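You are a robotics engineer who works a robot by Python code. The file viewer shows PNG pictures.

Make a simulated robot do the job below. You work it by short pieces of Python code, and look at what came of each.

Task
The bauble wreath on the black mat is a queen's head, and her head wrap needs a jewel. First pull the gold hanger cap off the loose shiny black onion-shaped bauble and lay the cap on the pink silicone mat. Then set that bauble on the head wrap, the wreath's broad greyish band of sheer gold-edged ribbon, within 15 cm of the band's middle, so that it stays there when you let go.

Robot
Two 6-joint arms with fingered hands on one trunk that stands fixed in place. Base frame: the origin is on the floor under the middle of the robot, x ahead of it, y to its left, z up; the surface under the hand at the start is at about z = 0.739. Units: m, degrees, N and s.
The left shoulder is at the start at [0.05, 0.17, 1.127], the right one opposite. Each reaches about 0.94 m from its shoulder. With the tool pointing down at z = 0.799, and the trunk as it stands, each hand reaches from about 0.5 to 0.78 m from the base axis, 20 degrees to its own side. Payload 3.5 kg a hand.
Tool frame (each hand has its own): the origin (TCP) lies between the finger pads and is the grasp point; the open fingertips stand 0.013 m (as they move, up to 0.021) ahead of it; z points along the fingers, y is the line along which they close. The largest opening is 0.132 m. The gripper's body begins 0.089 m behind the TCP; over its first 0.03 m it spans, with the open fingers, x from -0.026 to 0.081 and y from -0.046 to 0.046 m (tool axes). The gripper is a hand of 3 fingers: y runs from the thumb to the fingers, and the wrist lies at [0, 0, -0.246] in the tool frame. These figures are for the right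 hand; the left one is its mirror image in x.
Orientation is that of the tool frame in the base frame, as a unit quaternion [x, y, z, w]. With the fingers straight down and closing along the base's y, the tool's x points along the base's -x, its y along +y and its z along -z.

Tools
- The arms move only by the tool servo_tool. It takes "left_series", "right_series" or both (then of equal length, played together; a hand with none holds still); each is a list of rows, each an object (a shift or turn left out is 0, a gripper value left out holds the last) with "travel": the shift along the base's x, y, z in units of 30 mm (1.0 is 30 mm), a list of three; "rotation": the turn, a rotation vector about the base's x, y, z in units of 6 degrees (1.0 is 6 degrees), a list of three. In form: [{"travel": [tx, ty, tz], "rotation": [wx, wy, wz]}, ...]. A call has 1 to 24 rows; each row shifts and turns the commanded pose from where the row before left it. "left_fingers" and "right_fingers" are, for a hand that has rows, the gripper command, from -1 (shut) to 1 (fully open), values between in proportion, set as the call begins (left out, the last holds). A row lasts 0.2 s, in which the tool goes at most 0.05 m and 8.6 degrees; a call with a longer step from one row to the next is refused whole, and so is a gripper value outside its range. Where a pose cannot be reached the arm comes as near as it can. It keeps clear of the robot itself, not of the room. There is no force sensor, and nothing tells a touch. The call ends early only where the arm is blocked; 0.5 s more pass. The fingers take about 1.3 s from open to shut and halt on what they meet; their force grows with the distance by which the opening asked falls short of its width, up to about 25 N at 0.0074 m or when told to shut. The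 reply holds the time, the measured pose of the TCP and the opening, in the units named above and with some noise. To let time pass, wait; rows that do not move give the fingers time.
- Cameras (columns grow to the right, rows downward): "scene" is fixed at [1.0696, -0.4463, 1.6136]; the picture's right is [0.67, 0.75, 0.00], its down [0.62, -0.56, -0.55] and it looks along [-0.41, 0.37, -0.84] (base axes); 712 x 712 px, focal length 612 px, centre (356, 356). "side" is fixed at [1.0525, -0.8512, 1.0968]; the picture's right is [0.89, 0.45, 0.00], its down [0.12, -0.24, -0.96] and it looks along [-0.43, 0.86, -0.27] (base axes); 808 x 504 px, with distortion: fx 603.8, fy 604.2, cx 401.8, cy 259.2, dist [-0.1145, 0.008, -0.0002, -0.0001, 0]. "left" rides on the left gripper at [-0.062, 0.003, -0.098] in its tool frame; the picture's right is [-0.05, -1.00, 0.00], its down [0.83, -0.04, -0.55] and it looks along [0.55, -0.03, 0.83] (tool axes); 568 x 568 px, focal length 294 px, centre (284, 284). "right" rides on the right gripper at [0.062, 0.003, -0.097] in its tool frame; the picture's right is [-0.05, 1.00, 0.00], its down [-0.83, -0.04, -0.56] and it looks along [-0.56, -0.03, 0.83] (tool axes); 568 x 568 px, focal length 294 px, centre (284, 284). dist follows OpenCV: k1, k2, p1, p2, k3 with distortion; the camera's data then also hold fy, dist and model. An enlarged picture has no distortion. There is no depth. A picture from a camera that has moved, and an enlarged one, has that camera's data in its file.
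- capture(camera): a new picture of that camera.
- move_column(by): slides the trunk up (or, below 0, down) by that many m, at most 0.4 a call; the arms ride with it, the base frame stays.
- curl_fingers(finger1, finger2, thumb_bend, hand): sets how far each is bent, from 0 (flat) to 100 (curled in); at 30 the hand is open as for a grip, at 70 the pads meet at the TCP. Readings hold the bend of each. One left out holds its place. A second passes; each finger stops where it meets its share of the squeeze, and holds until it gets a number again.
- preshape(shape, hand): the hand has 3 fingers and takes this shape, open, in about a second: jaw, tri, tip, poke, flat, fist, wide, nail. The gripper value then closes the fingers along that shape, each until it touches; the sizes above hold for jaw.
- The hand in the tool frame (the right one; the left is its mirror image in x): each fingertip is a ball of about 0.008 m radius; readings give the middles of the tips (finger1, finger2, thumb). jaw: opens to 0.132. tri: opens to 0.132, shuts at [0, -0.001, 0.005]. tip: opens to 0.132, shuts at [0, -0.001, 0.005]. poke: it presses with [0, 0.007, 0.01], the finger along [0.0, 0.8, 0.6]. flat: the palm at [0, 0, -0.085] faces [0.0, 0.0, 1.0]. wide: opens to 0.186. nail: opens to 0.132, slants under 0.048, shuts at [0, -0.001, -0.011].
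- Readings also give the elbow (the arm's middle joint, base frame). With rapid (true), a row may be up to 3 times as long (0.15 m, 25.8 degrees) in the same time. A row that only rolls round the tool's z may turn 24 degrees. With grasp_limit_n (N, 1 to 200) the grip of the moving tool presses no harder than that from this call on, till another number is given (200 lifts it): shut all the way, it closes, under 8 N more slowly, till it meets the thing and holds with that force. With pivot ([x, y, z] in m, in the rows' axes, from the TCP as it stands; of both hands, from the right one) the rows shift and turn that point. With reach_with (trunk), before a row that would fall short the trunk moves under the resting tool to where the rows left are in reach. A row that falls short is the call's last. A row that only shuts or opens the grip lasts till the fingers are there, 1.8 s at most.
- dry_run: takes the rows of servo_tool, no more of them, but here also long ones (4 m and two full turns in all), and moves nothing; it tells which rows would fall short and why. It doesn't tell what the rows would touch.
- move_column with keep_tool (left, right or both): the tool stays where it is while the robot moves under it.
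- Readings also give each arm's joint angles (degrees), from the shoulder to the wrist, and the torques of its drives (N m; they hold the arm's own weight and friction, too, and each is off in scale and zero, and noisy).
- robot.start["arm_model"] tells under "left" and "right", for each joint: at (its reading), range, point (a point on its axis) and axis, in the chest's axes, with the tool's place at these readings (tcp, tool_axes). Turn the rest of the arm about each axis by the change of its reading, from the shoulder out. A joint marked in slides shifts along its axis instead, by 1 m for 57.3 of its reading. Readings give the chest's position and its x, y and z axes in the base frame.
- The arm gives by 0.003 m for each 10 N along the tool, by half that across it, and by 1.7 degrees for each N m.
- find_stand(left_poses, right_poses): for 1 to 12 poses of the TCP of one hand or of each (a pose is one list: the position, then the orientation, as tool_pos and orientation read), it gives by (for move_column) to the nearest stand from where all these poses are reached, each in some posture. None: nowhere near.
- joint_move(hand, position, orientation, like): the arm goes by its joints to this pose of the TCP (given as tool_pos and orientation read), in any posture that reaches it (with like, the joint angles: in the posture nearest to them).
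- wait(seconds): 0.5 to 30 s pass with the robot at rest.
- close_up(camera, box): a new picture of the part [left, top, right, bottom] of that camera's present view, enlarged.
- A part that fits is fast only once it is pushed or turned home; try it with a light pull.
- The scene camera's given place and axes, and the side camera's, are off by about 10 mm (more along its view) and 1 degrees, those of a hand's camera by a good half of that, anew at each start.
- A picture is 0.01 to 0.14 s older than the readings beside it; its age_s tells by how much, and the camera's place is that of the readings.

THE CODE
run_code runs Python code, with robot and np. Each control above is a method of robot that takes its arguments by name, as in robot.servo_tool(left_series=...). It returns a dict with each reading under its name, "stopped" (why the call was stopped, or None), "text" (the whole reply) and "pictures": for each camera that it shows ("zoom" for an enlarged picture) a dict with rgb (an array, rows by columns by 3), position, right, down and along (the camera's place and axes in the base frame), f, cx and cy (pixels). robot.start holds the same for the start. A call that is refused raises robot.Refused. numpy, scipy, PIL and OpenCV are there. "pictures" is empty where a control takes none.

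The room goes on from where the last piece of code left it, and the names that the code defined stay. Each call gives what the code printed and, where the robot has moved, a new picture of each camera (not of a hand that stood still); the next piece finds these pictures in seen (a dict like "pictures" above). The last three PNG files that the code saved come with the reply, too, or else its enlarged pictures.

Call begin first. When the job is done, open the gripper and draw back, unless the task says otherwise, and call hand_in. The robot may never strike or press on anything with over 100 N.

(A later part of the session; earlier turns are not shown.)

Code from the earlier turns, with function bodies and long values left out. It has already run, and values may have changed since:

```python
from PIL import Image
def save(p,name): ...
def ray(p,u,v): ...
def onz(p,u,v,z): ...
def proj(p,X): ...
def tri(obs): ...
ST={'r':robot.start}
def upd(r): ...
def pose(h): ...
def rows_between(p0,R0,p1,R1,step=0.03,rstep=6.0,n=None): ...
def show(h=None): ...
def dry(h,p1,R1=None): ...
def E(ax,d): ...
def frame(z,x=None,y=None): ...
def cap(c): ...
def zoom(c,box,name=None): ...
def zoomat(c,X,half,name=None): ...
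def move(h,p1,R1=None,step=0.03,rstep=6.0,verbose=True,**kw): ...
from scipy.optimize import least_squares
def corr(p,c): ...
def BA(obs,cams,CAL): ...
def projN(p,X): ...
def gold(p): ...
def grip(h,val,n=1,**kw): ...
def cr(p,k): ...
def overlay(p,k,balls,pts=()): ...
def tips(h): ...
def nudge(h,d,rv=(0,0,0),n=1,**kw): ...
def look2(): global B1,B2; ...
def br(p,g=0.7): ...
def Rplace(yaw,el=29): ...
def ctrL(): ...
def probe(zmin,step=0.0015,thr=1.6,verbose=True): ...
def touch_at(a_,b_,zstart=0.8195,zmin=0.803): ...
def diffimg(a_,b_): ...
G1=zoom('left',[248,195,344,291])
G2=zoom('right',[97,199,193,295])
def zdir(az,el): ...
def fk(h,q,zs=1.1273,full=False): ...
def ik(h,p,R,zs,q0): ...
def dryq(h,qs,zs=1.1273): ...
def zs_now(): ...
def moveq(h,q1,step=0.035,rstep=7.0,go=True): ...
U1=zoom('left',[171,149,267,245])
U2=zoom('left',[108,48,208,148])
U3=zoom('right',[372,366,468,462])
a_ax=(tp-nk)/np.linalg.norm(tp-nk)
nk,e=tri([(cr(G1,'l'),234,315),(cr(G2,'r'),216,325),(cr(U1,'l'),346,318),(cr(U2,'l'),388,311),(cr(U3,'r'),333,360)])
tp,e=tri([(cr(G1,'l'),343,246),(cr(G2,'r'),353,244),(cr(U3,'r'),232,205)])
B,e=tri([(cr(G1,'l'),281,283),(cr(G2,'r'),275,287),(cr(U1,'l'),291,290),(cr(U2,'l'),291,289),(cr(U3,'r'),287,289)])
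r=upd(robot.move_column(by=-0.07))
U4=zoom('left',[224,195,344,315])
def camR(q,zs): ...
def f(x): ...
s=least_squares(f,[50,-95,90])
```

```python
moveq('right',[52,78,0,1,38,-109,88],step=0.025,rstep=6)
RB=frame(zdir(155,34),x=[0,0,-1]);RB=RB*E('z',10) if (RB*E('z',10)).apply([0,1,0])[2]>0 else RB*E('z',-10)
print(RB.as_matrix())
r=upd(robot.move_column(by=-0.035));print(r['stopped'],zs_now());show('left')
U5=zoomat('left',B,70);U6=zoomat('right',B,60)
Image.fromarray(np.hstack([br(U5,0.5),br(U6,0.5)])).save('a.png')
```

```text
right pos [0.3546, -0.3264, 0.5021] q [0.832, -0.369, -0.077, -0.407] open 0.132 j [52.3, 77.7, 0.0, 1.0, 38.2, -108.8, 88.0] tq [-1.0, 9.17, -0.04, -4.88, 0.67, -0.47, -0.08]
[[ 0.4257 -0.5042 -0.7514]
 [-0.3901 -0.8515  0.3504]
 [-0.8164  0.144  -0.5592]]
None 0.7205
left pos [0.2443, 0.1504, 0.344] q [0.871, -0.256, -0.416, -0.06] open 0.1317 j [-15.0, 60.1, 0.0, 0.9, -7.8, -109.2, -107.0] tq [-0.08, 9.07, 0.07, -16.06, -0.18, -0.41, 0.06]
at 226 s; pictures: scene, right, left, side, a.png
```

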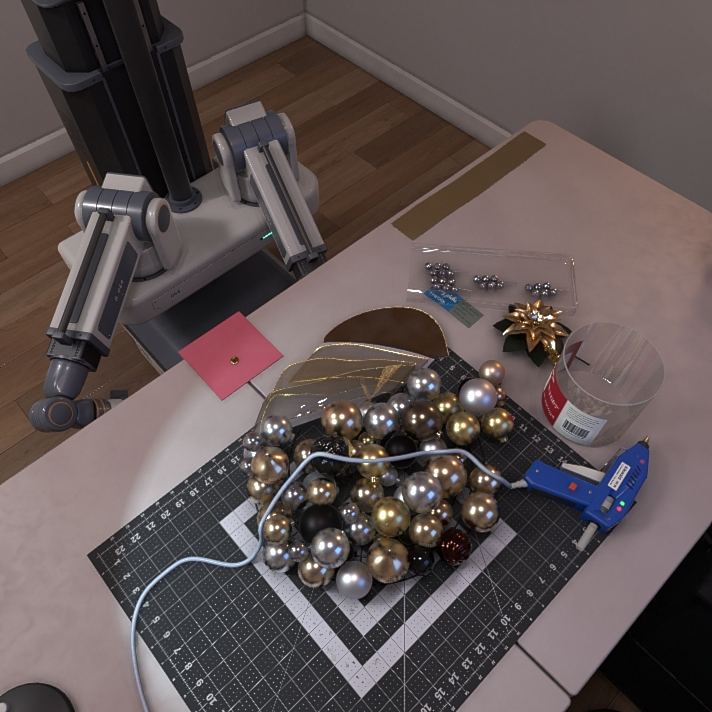

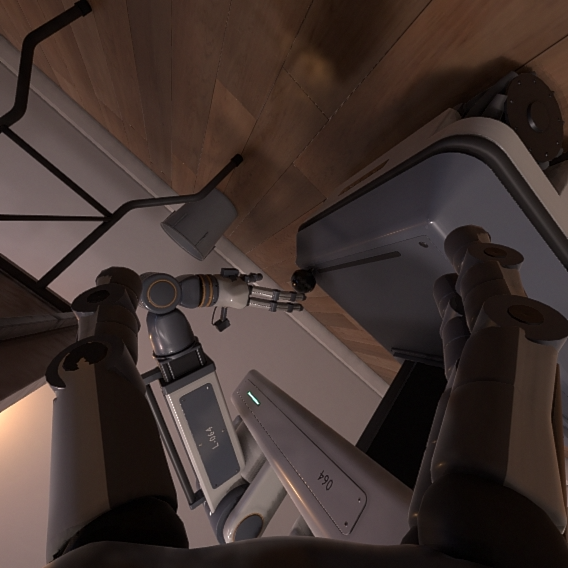

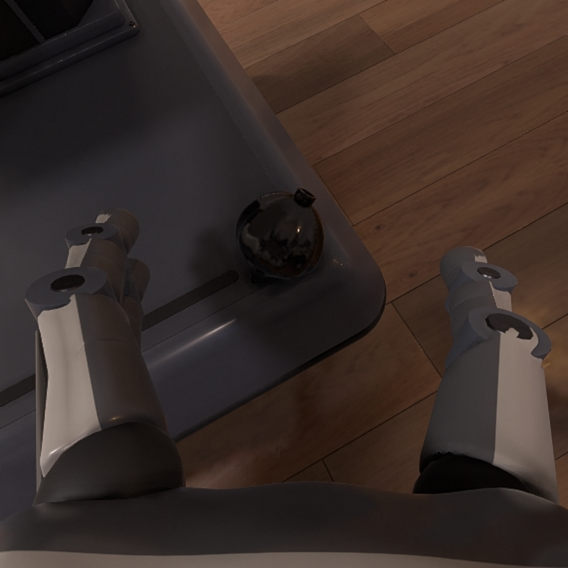

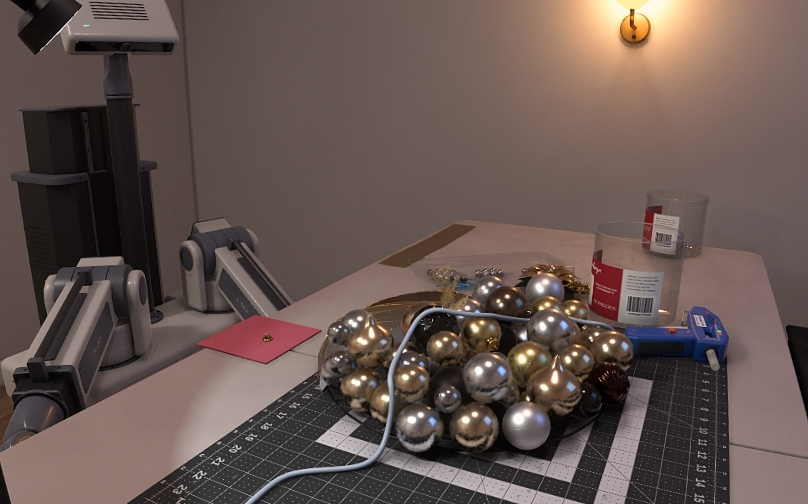

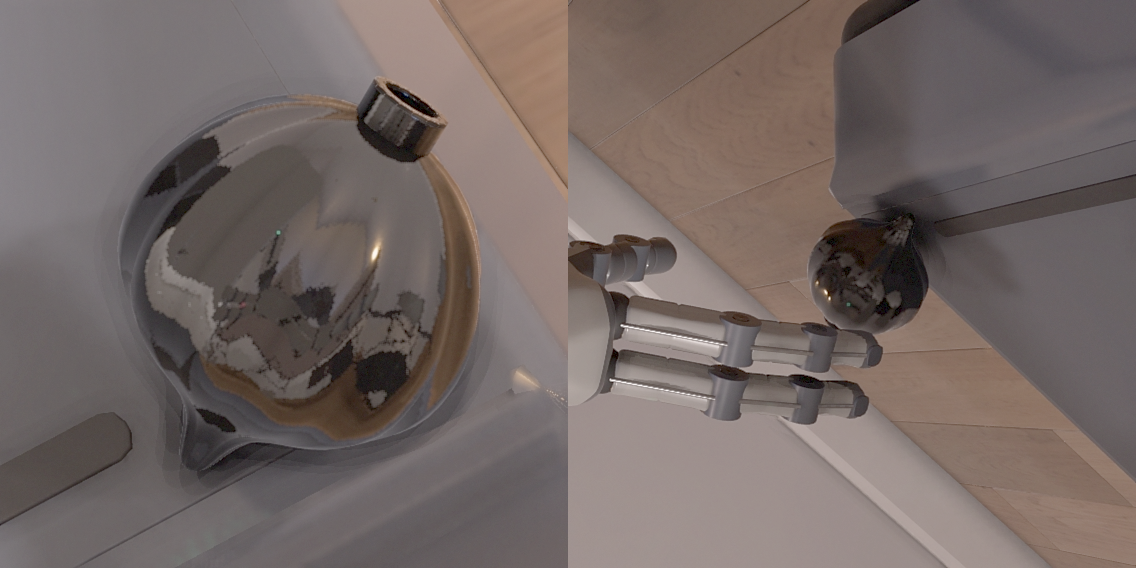

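```python
nk,e=tri([(cr(U2,'l'),388,311),(cr(U4,'l'),393,113),(cr(U5,'l'),410,100),(cr(U3,'r'),333,360)]);print('neck',nk,e)
tp,e=tri([(cr(U4,'l'),181,466),(cr(U5,'l'),198,464),(cr(U6,'r'),339,218),(cr(U3,'r'),232,205)]);print('tip',tp,e)
B,e=tri([(cr(U2,'l'),291,289),(cr(U4,'l'),285,282),(cr(U5,'l'),300,273),(cr(U6,'r'),300,273)]);print('ctr',B,e,(tp-nk)/np.linalg.norm(tp-nk))
print('slot',tri([(cr(U4,'l'),112,437),(cr(U5,'l'),132,437),(cr(U3,'r'),252,186),(cr(U6,'r'),368,229)]))
q=cr(U5,'l');o,dd=ray(q,300,273);dist=0.0283/np.sin(np.arctan(180/q['f']));print('by size',o+dd*dist)
r=grip('left',0.2);print(r['left_opening'],r['left_fingertips'])
r=upd(robot.move_column(by=-0.025));print(r['stopped'],zs_now());show('left')
tg=B-RB.apply([0,0,0.002])
print(ik('left',tg,RB,zs_now(),ST['r']['left_joint angles']),ik('left',tg-RB.apply([0,0,0.035]),RB,zs_now(),ST['r']['left_joint angles']))
print([tg+RB.apply(t) for t in ST['r']['left_fingertips']])
dry('left',tg,RB);
```

```text
neck [0.1961 0.1848 0.3085] [0.0024, 0.0009, 0.0026, 0.0028]
tip [0.215  0.1306 0.2653] [0.0012, 0.0015, 0.0012, 0.0012]
ctr [0.2035 0.1597 0.2871] [0.0006, 0.0004, 0.001, 0.0004] [ 0.2625 -0.7547 -0.6013]
slot (array([0.204 , 0.1223, 0.2632]), [0.0011, 0.0016, 0.0013, 0.0019])
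by size [0.2044 0.1584 0.2891]
0.078 [[-0.0113, 0.048, 0.0052], [0.012, 0.0464, 0.0048], [0.0001, -0.0494, 0.0045]]
None 0.694
left pos [0.2447, 0.1519, 0.3192] q [0.871, -0.256, -0.416, -0.06] open 0.0784 j [-15.0, 60.2, 0.0, 0.9, -7.8, -109.4, -107.0] tq [0.7, 9.4, 0.21, -14.84, -0.31, -0.41, -0.01]
(array([ -16. ,   52.7,    0. ,    1.4,   -7.8, -108.3, -107.5]), 0.0) (array([ -16.7,   56.9,    0. ,    2.1,   -7.4, -112.5, -107.5]), 0.0)
[array([0.1721, 0.1243, 0.3014]), array([0.1831, 0.1164, 0.2824]), array([0.2266, 0.2026, 0.2785])]
every row is in reach
left fingertips at the last pose, as now bent (base frame): [[0.172, 0.124, 0.301], [0.182, 0.115, 0.281], [0.227, 0.201, 0.278]]
at 229 s; pictures: scene, right, left, side
```

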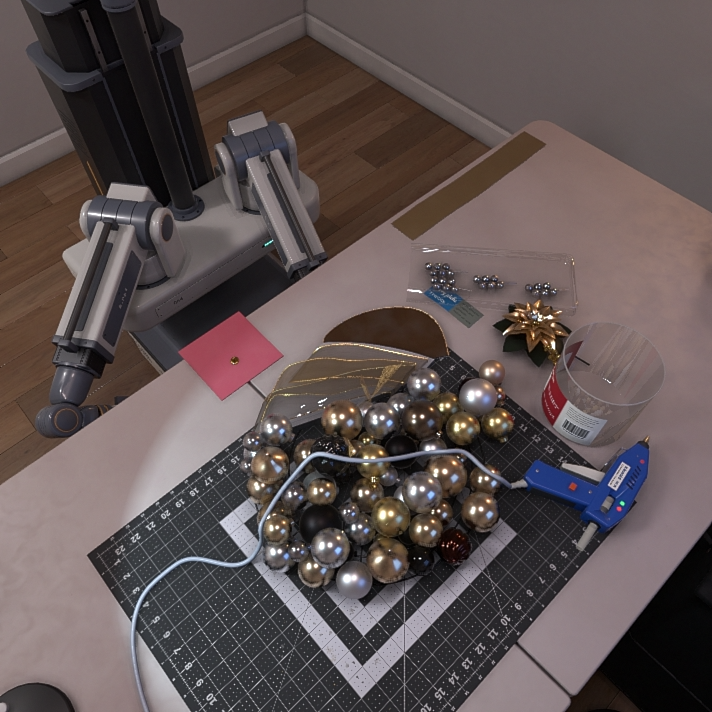

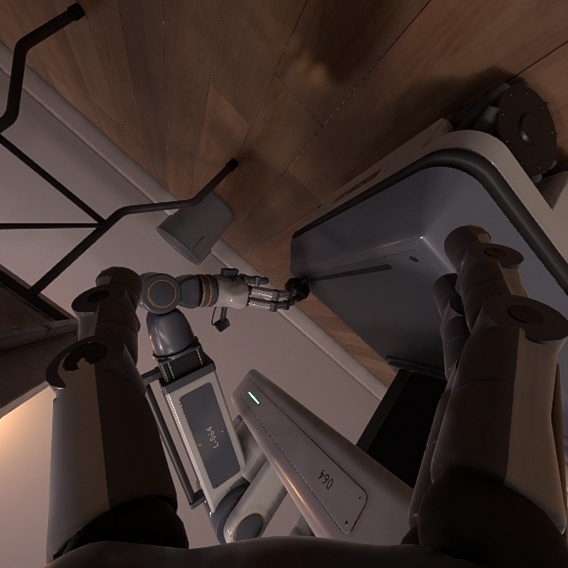

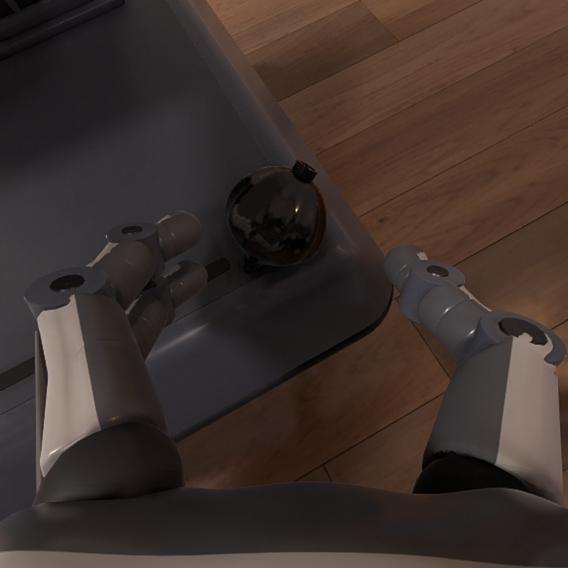

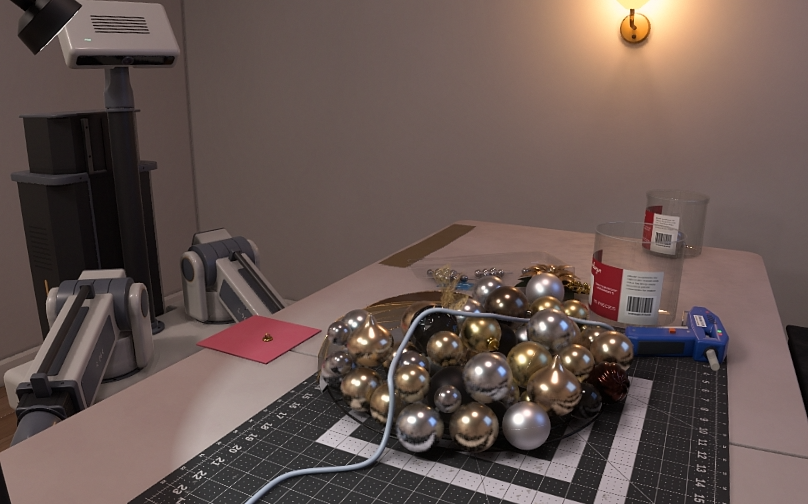

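```python
B=np.array([0.2037,0.1594,0.2885])
tg=B-RB.apply([0,0,0.002])
for zs in (0.66,0.67):
    print(ik('left',tg,RB,zs,ST['r']['left_joint angles']),ik('left',tg-RB.apply([0,0,0.018]),RB,zs,ST['r']['left_joint angles']))
move('left',tg-RB.apply([0,0,0.018])+[0,0,0.028],RB,step=0.006,rstep=2)
show('left')
r=upd(robot.move_column(by=-0.026));print(r['stopped'],zs_now());show('left')
U7=zoomat('left',B,130);U8=zoomat('right',B,50)
Image.fromarray(np.hstack([br(U7,0.5),br(U8,0.5),br(zoom('right',[170,340,290,460]),0.5)])).save('a.png')
```

```text
(array([ -16. ,   56.6,    0. ,    0.2,   -8. , -112.1, -108.1]), 0.0) (array([ -16.4,   58.8,    0. ,    0.6,   -7.8, -114.3, -108.1]), 0.0)
(array([ -16. ,   55.4,    0. ,    0.6,   -7.9, -111. , -107.9]), 0.0) (array([ -16.4,   57.6,    0. ,    0.9,   -7.7, -113.2, -107.9]), 0.0)
left at [0.2183 0.1517 0.3283] err [ 0.0004  0.0007 -0.0006] rot err 0.3
left pos [0.2183, 0.1517, 0.3283] q [0.841, -0.265, -0.467, -0.063] open 0.0784 j [-16.6, 58.1, 0.0, 0.9, -7.8, -113.8, -107.8] tq [-0.93, 10.18, 0.07, -17.75, -0.09, -0.44, 0.04]
None 0.6701
left pos [0.2176, 0.1504, 0.3017] q [0.842, -0.266, -0.464, -0.064] open 0.0784 j [-16.7, 58.0, 0.0, 0.8, -7.8, -113.5, -107.7] tq [-0.02, 8.7, 0.25, -17.08, -0.19, -0.42, -0.01]
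at 231 s; pictures: scene, right, left, side, a.png
```

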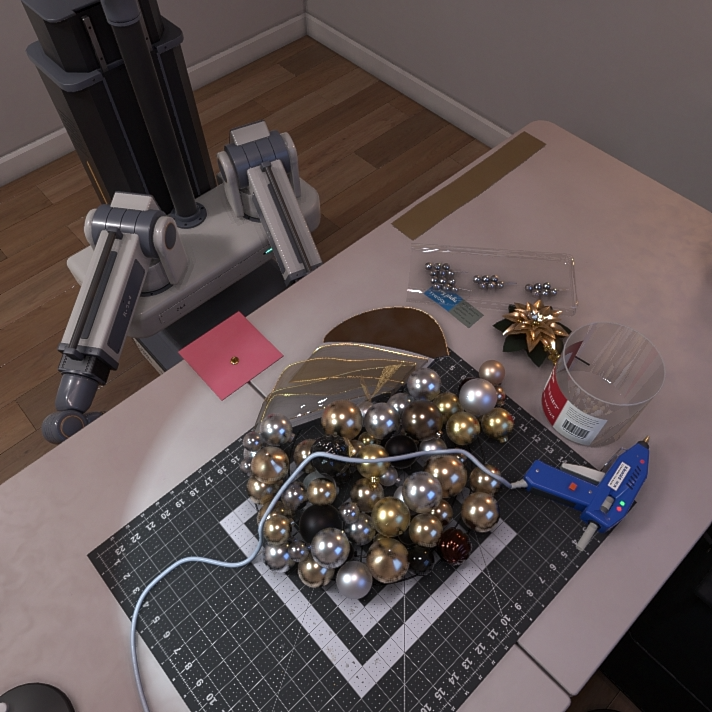

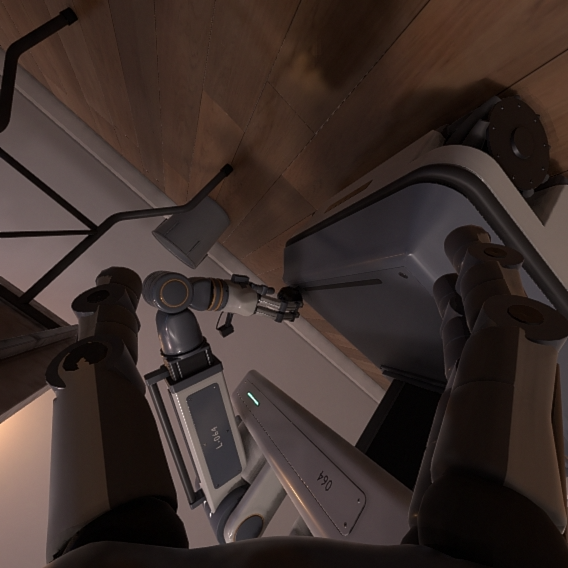

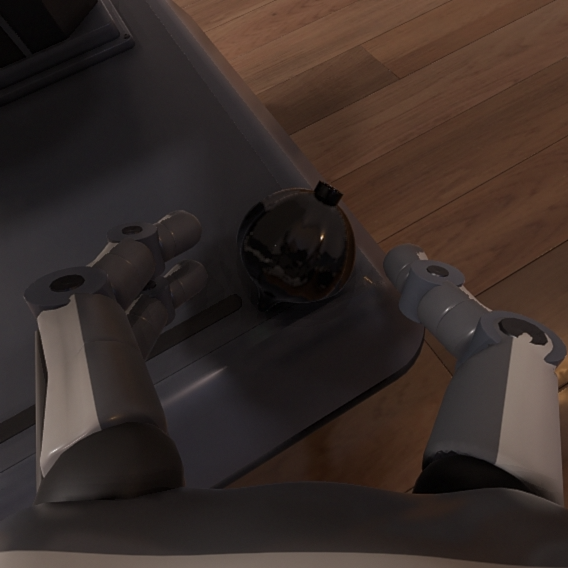

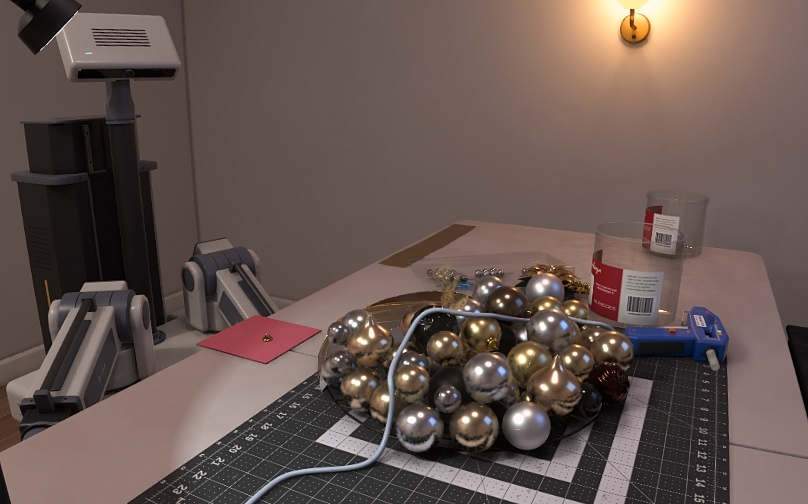

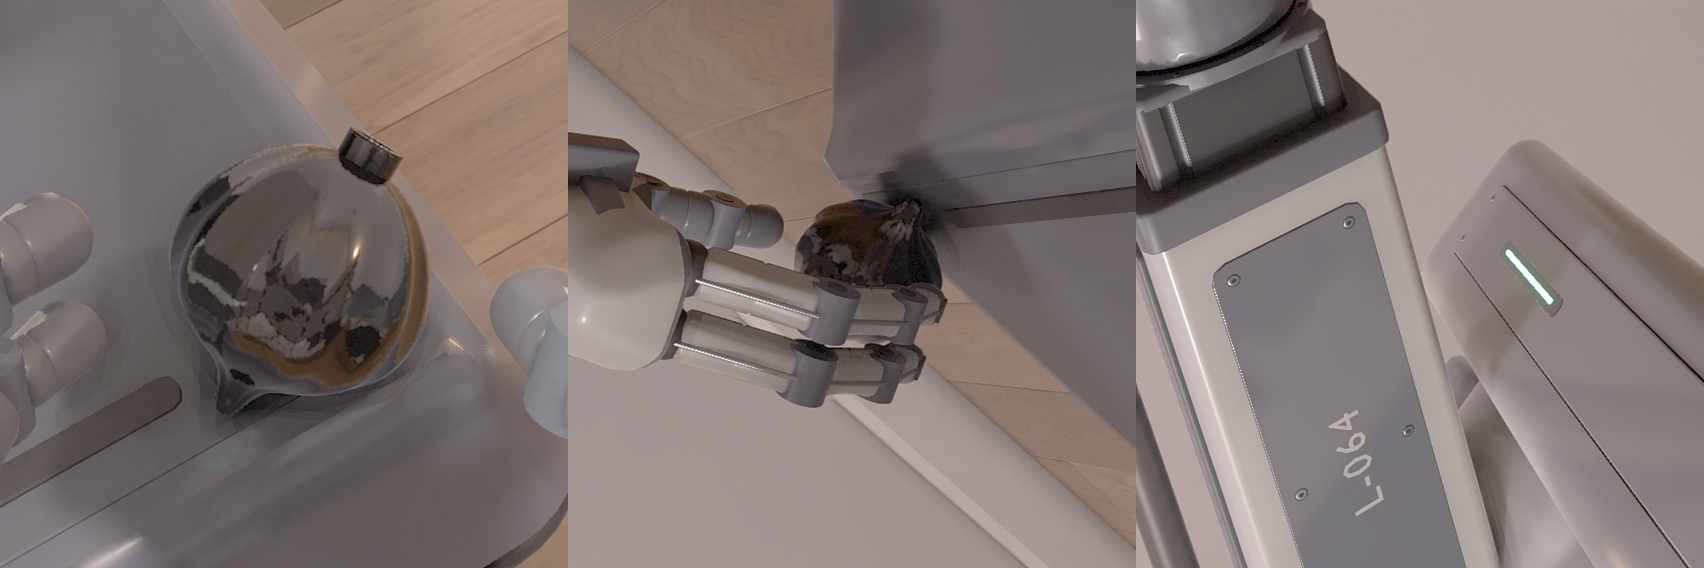

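```python
q=cr(U7,'l');o,dd=ray(q,299,270);dist=0.0283/np.sin(np.arctan(128/q['f']));Bc=o+dd*dist;print('by size',Bc)
X,e=tri([(q,299,270),(cr(U8,'r'),300,272),(cr(U2,'l'),291,289),(cr(U5,'l'),300,273)]);print(X,e)
pl,Rl=pose('left');print(Rl.inv().apply(Bc-pl),Rl.inv().apply(X-pl))
Bt=(Bc+X)/2
r=move('left',Bt-RB.apply([0,0,0.003]),RB,step=0.004);show('left')
pl,Rl=pose('left');print(Rl.inv().apply(Bt-pl),zs_now())
U9=zoom('left',[150,130,450,430]);U10=zoomat('right',B,50)
Image.fromarray(np.hstack([br(U9,0.5),br(U10,0.5),br(zoom('right',[170,340,290,460]),0.5)])).save('a.png')
```

```text
by size [0.2031 0.1591 0.2858]
[0.2036 0.1593 0.2873] [0.0005, 0.0009, 0.001, 0.0006]
[ 0.0034 -0.0023  0.0229] [ 0.0023 -0.0024  0.0217]
left at [0.2066 0.1591 0.2887] err [-0.001  -0.001  -0.0004] rot err 0.5
left pos [0.2066, 0.1591, 0.2887] q [0.84, -0.267, -0.469, -0.061] open 0.0784 j [-15.9, 55.5, 0.0, 0.6, -8.0, -111.2, -108.4] tq [-0.08, 8.71, 0.22, -18.34, -0.22, -0.38, 0.04]
[0.0003 0.0013 0.0037] 0.6701
at 233 s; pictures: scene, left, side, a.png
```

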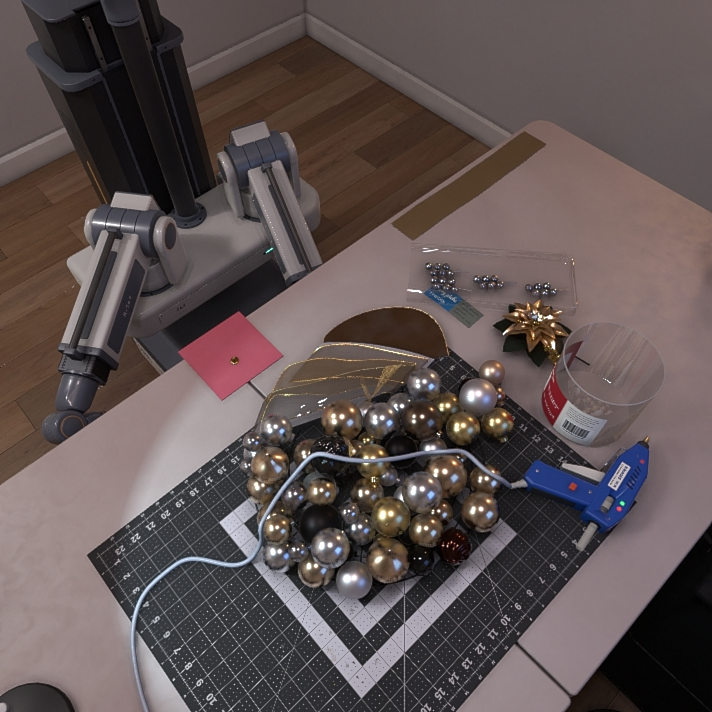

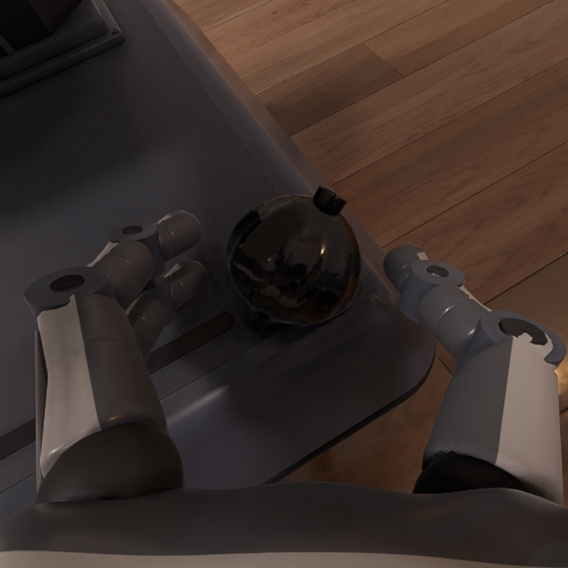

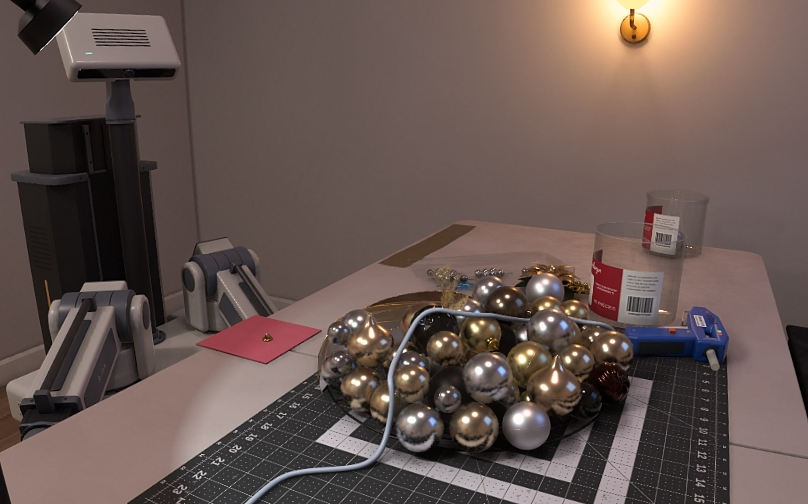

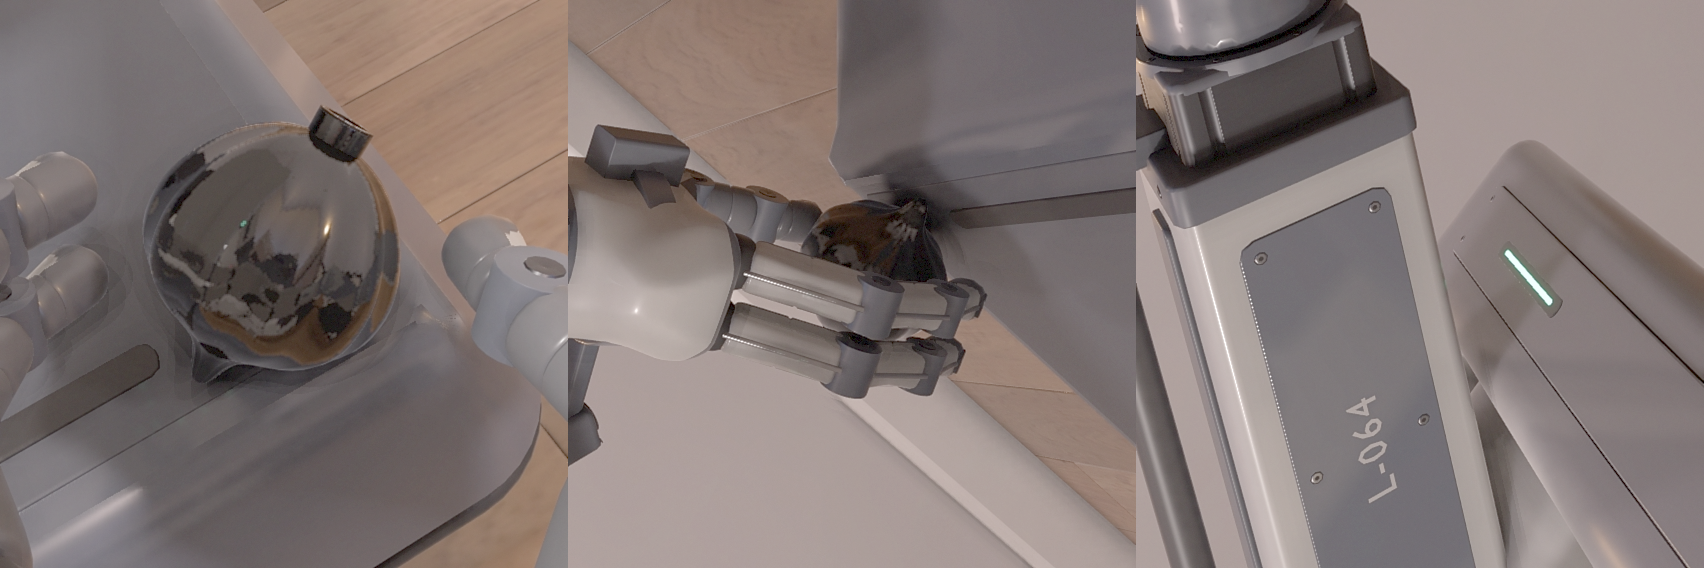

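```python
LB=[150,130,450,430]
r=grip('left',-1,n=8,grasp_limit_n=7);print(r['left_opening'],r['left_fingertips'])
i1=br(zoom('left',LB),0.5)
if r['left_opening']<0.045: raise RuntimeError('check')
r=grip('left',-1,n=4,grasp_limit_n=10);print(r['left_opening'],r['left_fingertips'])
i2=br(zoom('left',LB),0.5)
Image.fromarray(np.hstack([i1,i2,br(zoomat('right',B,50),0.5)])).save('a.png');show('left')
```

```text
0.0511 [[-0.0109, 0.0344, 0.0049], [0.0127, 0.0321, 0.0057], [0.0001, -0.0347, 0.0038]]
0.0503 [[-0.0109, 0.0344, 0.0049], [0.0119, 0.031, 0.005], [0.0001, -0.0336, 0.0038]]
left pos [0.2067, 0.1591, 0.2886] q [0.84, -0.267, -0.468, -0.061] open 0.0503 j [-15.9, 55.5, 0.0, 0.6, -8.0, -111.2, -108.3] tq [0.24, 8.89, 0.2, -18.23, -0.18, -0.52, 0.01]
at 237 s; pictures: scene, left, side, a.png
```

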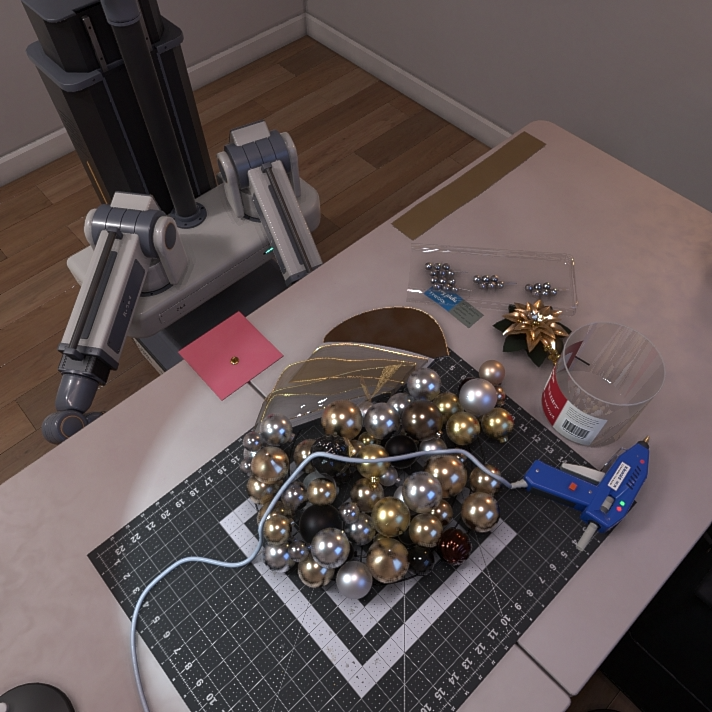

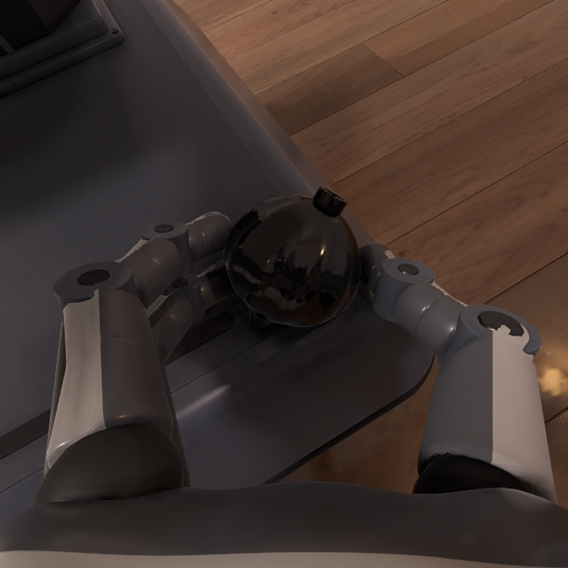

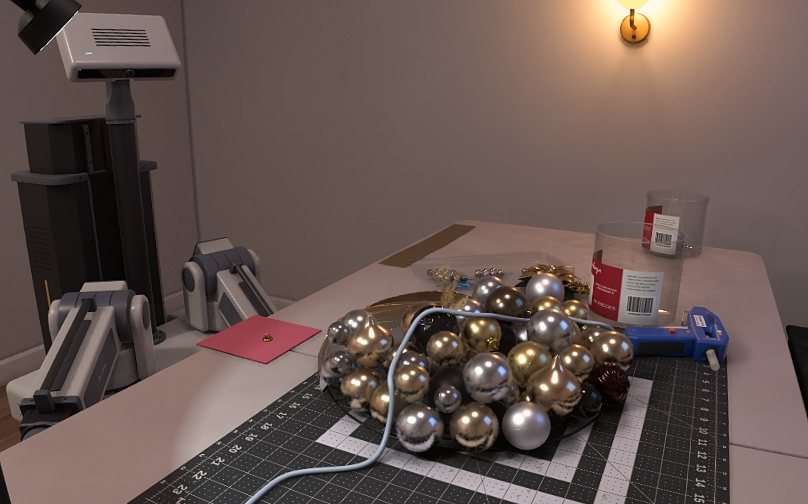

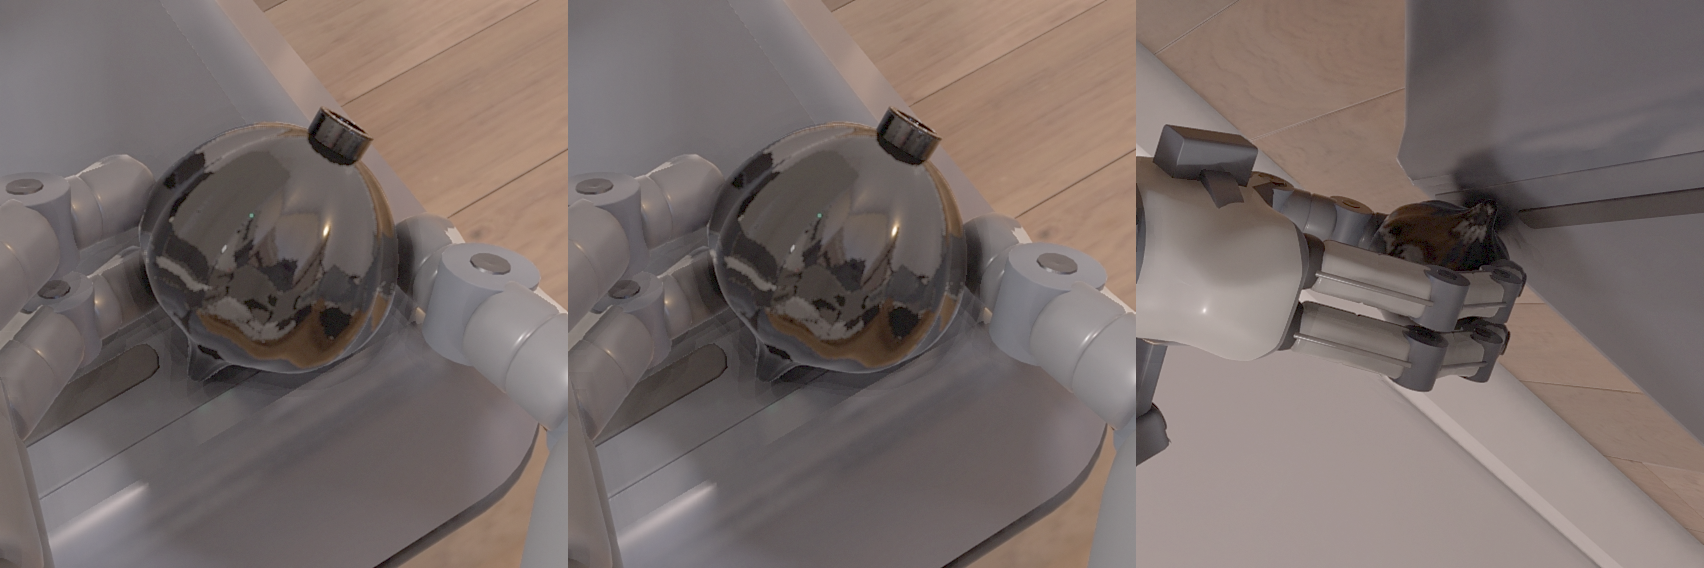

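```python
r=nudge('left',[0,0,0.004],n=3)
i1=br(zoom('left',LB),0.5);print(r['left_opening'],r['left_fingertips'])
r=upd(robot.wait(seconds=12));print(r['left_opening'],r['left_fingertips'])
i2=br(zoom('left',LB),0.5)
Image.fromarray(np.hstack([i1,i2,np.clip(np.abs(i1.astype(int)-i2)*3,0,255).astype(np.uint8)])).save('a.png');show('left')
```

```text
0.0503 [[-0.0109, 0.0344, 0.0049], [0.0119, 0.031, 0.005], [0.0001, -0.0336, 0.0038]]
0.0503 [[-0.0109, 0.0344, 0.0049], [0.0119, 0.031, 0.005], [0.0001, -0.0336, 0.0038]]
left pos [0.2065, 0.1585, 0.2907] q [0.84, -0.267, -0.468, -0.061] open 0.0503 j [-15.9, 55.8, 0.0, 0.5, -8.0, -111.5, -108.4] tq [-0.06, 8.97, 0.19, -18.69, -0.19, -0.46, 0.02]
at 249 s; pictures: scene, side, a.png
```

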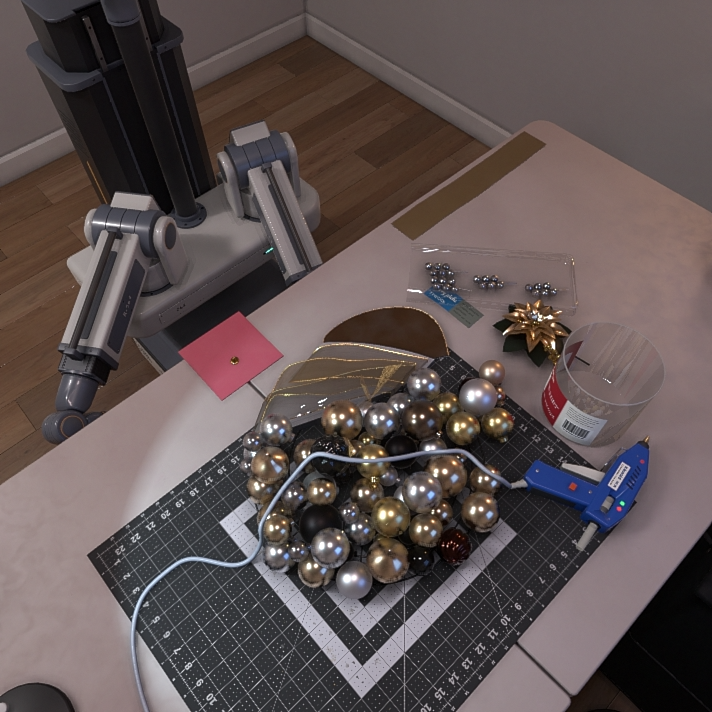

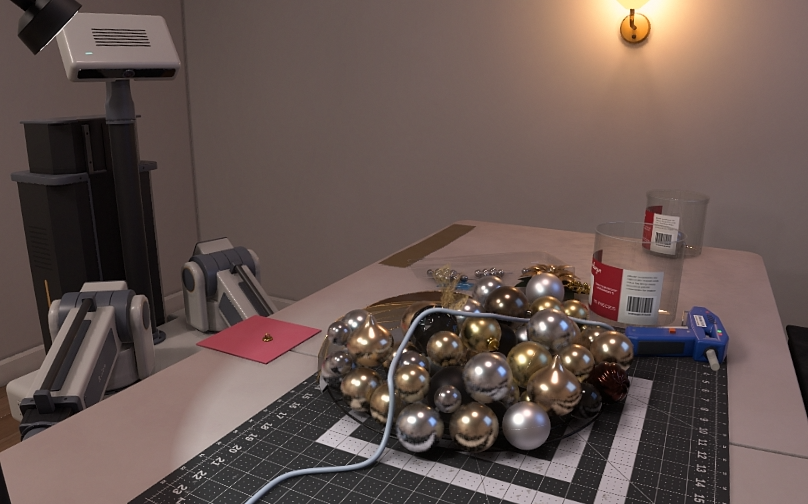

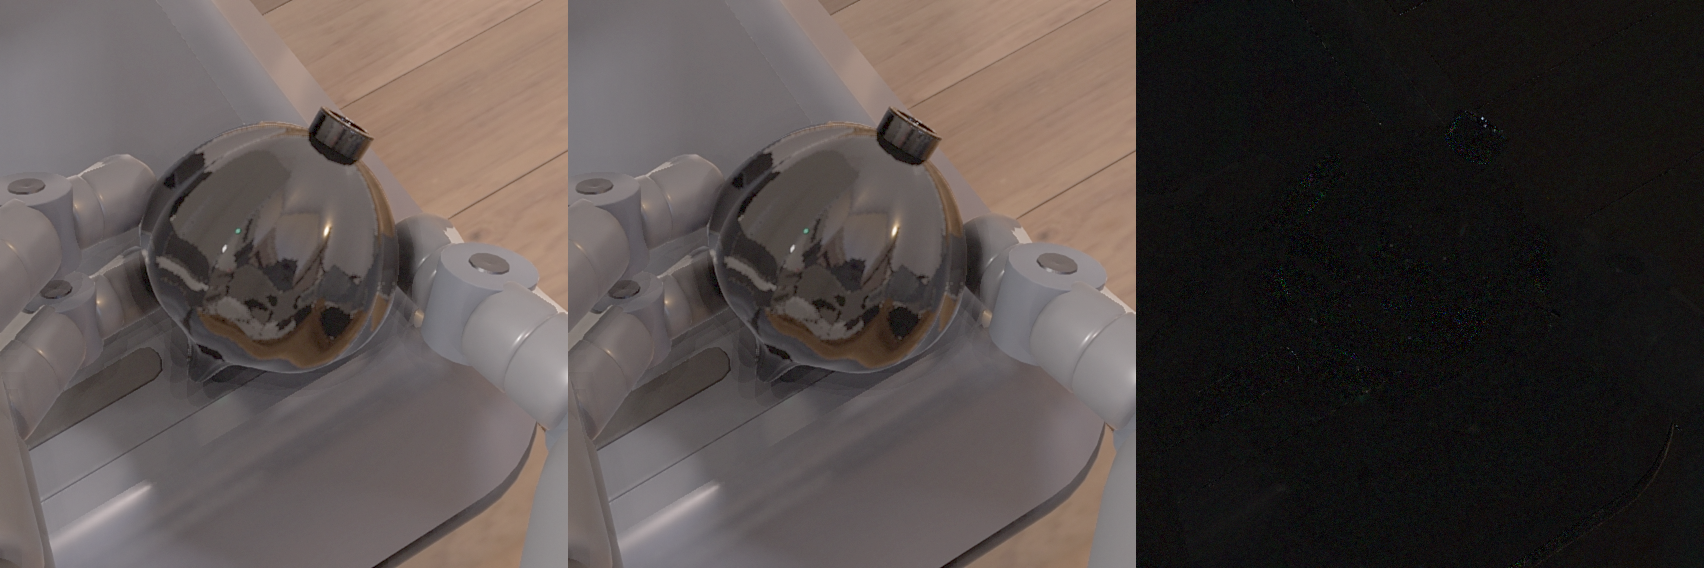

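```python
def held():
    o=ST['r']['left_opening']
    if not 0.046<o<0.054: raise RuntimeError('grip changed %s'%o)
r=upd(robot.move_column(by=0.08));print(r['stopped'],zs_now());held()
moveq('left',[15,61,0,1.0,0,-106,-98],step=0.02,rstep=4);held()
moveq('left',[50,65,0,1.0,0,-100,-90],step=0.02,rstep=4);held()
moveq('right',[60,92,0,1.6,0,-92,88],step=0.025,rstep=6)
for h in ['left','right']: print(h,fk(h,ST['r'][h+'_joint angles'],zs_now(),full=True)[2][5])
r=upd(robot.move_column(by=0.18));print(r['stopped'],zs_now());held()
r=upd(robot.move_column(by=round(1.127-zs_now(),3)));print(r['stopped'],zs_now());held()
show()
Image.fromarray(br(zoom('left',LB),0.5)).save('a.png')
```

```text
None 0.7502
left pos [0.2505, 0.2245, 0.3637] q [0.921, 0.057, -0.377, 0.075] open 0.0502 j [15.0, 61.1, 0.0, 1.0, -0.2, -106.2, -97.9] tq [-0.51, 10.01, 0.08, -15.72, -0.05, -0.45, 0.05]
left pos [0.2136, 0.3647, 0.3636] q [0.864, 0.405, -0.27, 0.127] open 0.0501 j [50.0, 64.9, 0.0, 0.9, 0.1, -99.6, -89.9] tq [-0.82, 10.48, 0.41, -14.72, -0.16, -0.33, 0.04]
right pos [0.2752, -0.5582, 0.519] q [0.874, -0.485, -0.001, 0.002] open 0.132 j [59.7, 92.0, 0.0, 1.7, -0.3, -92.0, 88.4] tq [-1.82, 10.64, -0.08, 1.67, 0.01, 0.07, 0.0]
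left [0.3048 0.4715 0.5663]
right [ 0.2766 -0.5579  0.7669]
None 0.9299
None 1.1245
left pos [0.2142, 0.3643, 0.7404] q [0.865, 0.404, -0.271, 0.126] open 0.0497 j [49.8, 65.1, 0.0, 0.9, 0.0, -99.7, -89.8] tq [-0.28, 11.11, -0.16, -13.3, -0.05, -0.38, 0.02]
right pos [0.277, -0.5581, 0.8953] q [0.874, -0.485, -0.002, 0.002] open 0.132 j [59.6, 92.1, 0.0, 1.7, -0.3, -92.2, 88.5] tq [-1.57, 10.69, -0.09, 1.8, 0.04, 0.05, 0.0]
at 266 s; pictures: scene, right, left, side, a.png
```

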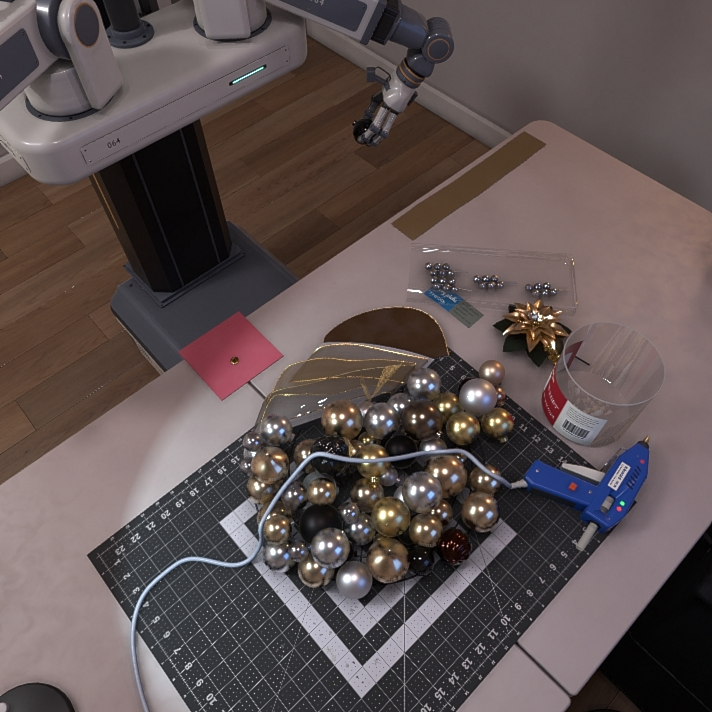

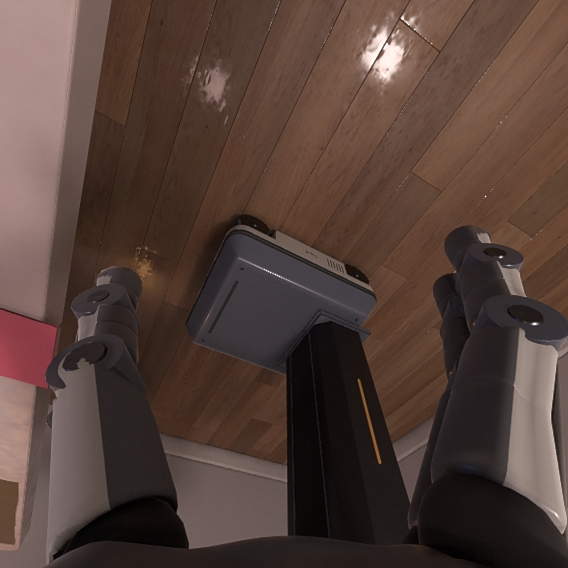

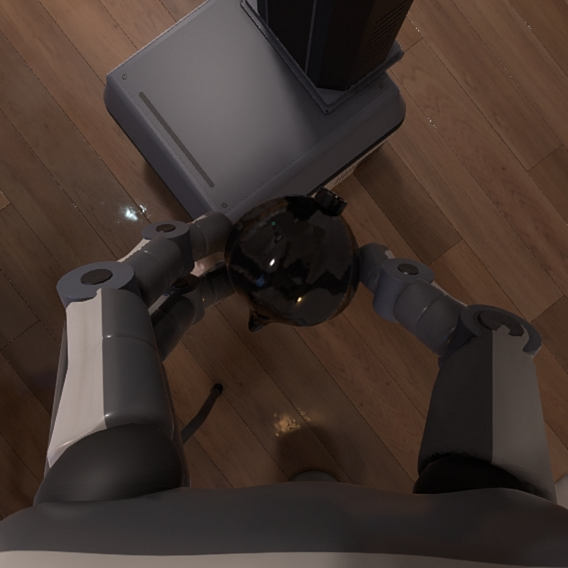

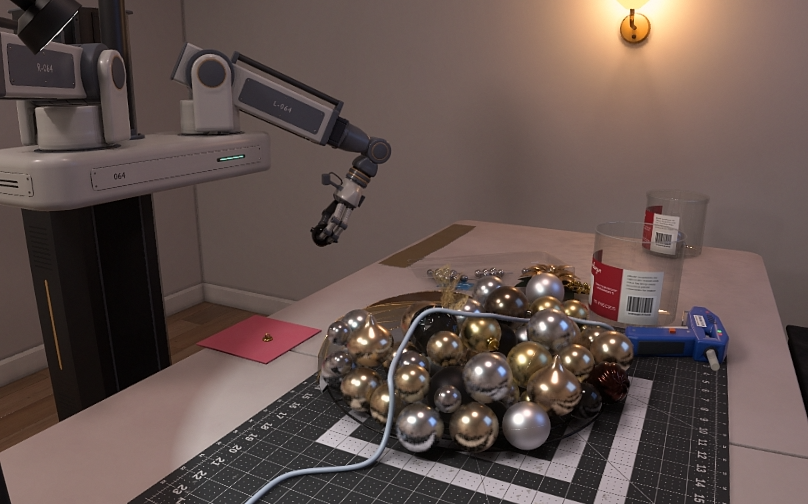

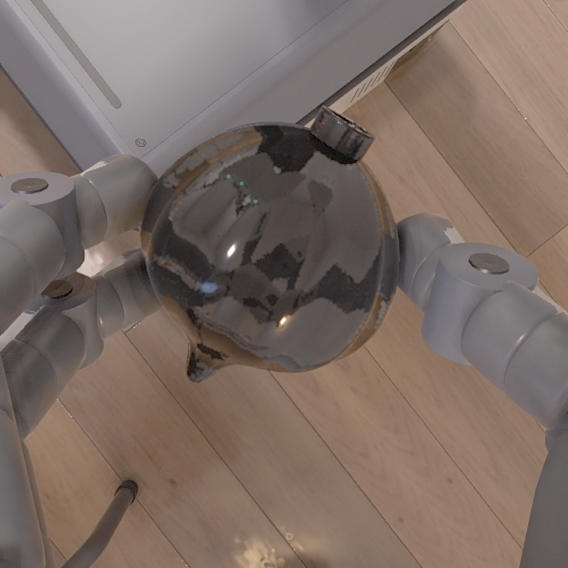

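```python
moveq('left',[50,92,0,1.5,0,-92,-90],step=0.025,rstep=5);held()
moveq('left',[0,90,0,5,0,-75,-95],step=0.025,rstep=5);held()
move('left',[0.74,0.095,0.83],frame(zdir(-14,55),x=[0,0,-1])*E('z',180),step=0.02,rstep=4) if False else None
move('left',[0.74,0.095,0.83],Rplace(-14,25),step=0.02,rstep=4);held()
moveq('right',[40,95,0,1.6,0,-95,-60],step=0.03,rstep=8)
moveq('right',[10,95,0,3,0,-95,-100],step=0.03,rstep=8)
r=grip('right',-0.1,grasp_limit_n=20);print(r['right_fingertips'])
show()
```

```text
left pos [0.3359, 0.511, 0.8952] q [0.907, 0.421, -0.003, 0.006] open 0.0497 j [50.3, 92.0, 0.0, 1.6, 0.4, -92.5, -90.5] tq [-0.38, 13.23, -0.09, 1.51, -0.07, 0.04, -0.03]
left pos [0.6211, 0.1694, 0.8879] q [0.99, -0.04, 0.134, -0.006] open 0.0498 j [0.0, 90.0, 0.0, 4.8, 0.0, -74.6, -94.7] tq [0.63, 15.02, 0.0, 0.55, 0.07, 0.24, 0.06]
left at [0.7417 0.0947 0.8298] err [-0.0017  0.0003  0.0002] rot err 0.36
right pos [0.3918, -0.4579, 0.9181] q [0.574, 0.819, -0.002, 0.001] open 0.132 j [40.0, 95.1, 0.0, 1.6, -0.3, -95.0, -60.0] tq [-1.09, 10.16, -0.18, 3.25, 0.13, 0.04, -0.06]
right pos [0.5124, -0.2489, 0.9195] q [-0.002, 1.0, 0.0, 0.0] open 0.132 j [9.6, 95.2, 0.0, 2.9, -0.1, -95.0, -99.7] tq [-1.31, 9.97, -0.06, 3.55, 0.12, 0.16, 0.07]
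[[0.0121, 0.0319, 0.0049], [-0.0121, 0.0321, 0.0055], [-0.0002, -0.0332, 0.0028]]
left pos [0.742, 0.0959, 0.8295] q [0.969, -0.12, 0.213, 0.025] open 0.0498 j [-4.8, 83.1, 0.0, 10.1, 4.5, -58.6, -100.9] tq [0.12, 17.88, 0.6, -3.49, 0.08, 0.3, 0.04]
right pos [0.5124, -0.2491, 0.9193] q [0.0, 1.0, 0.001, 0.0] open 0.0498 j [9.7, 95.1, 0.0, 2.9, 0.1, -95.0, -99.7] tq [-1.41, 10.34, -0.15, 3.07, 0.05, 0.06, -0.01]
at 285 s; pictures: scene, right, left, side
```

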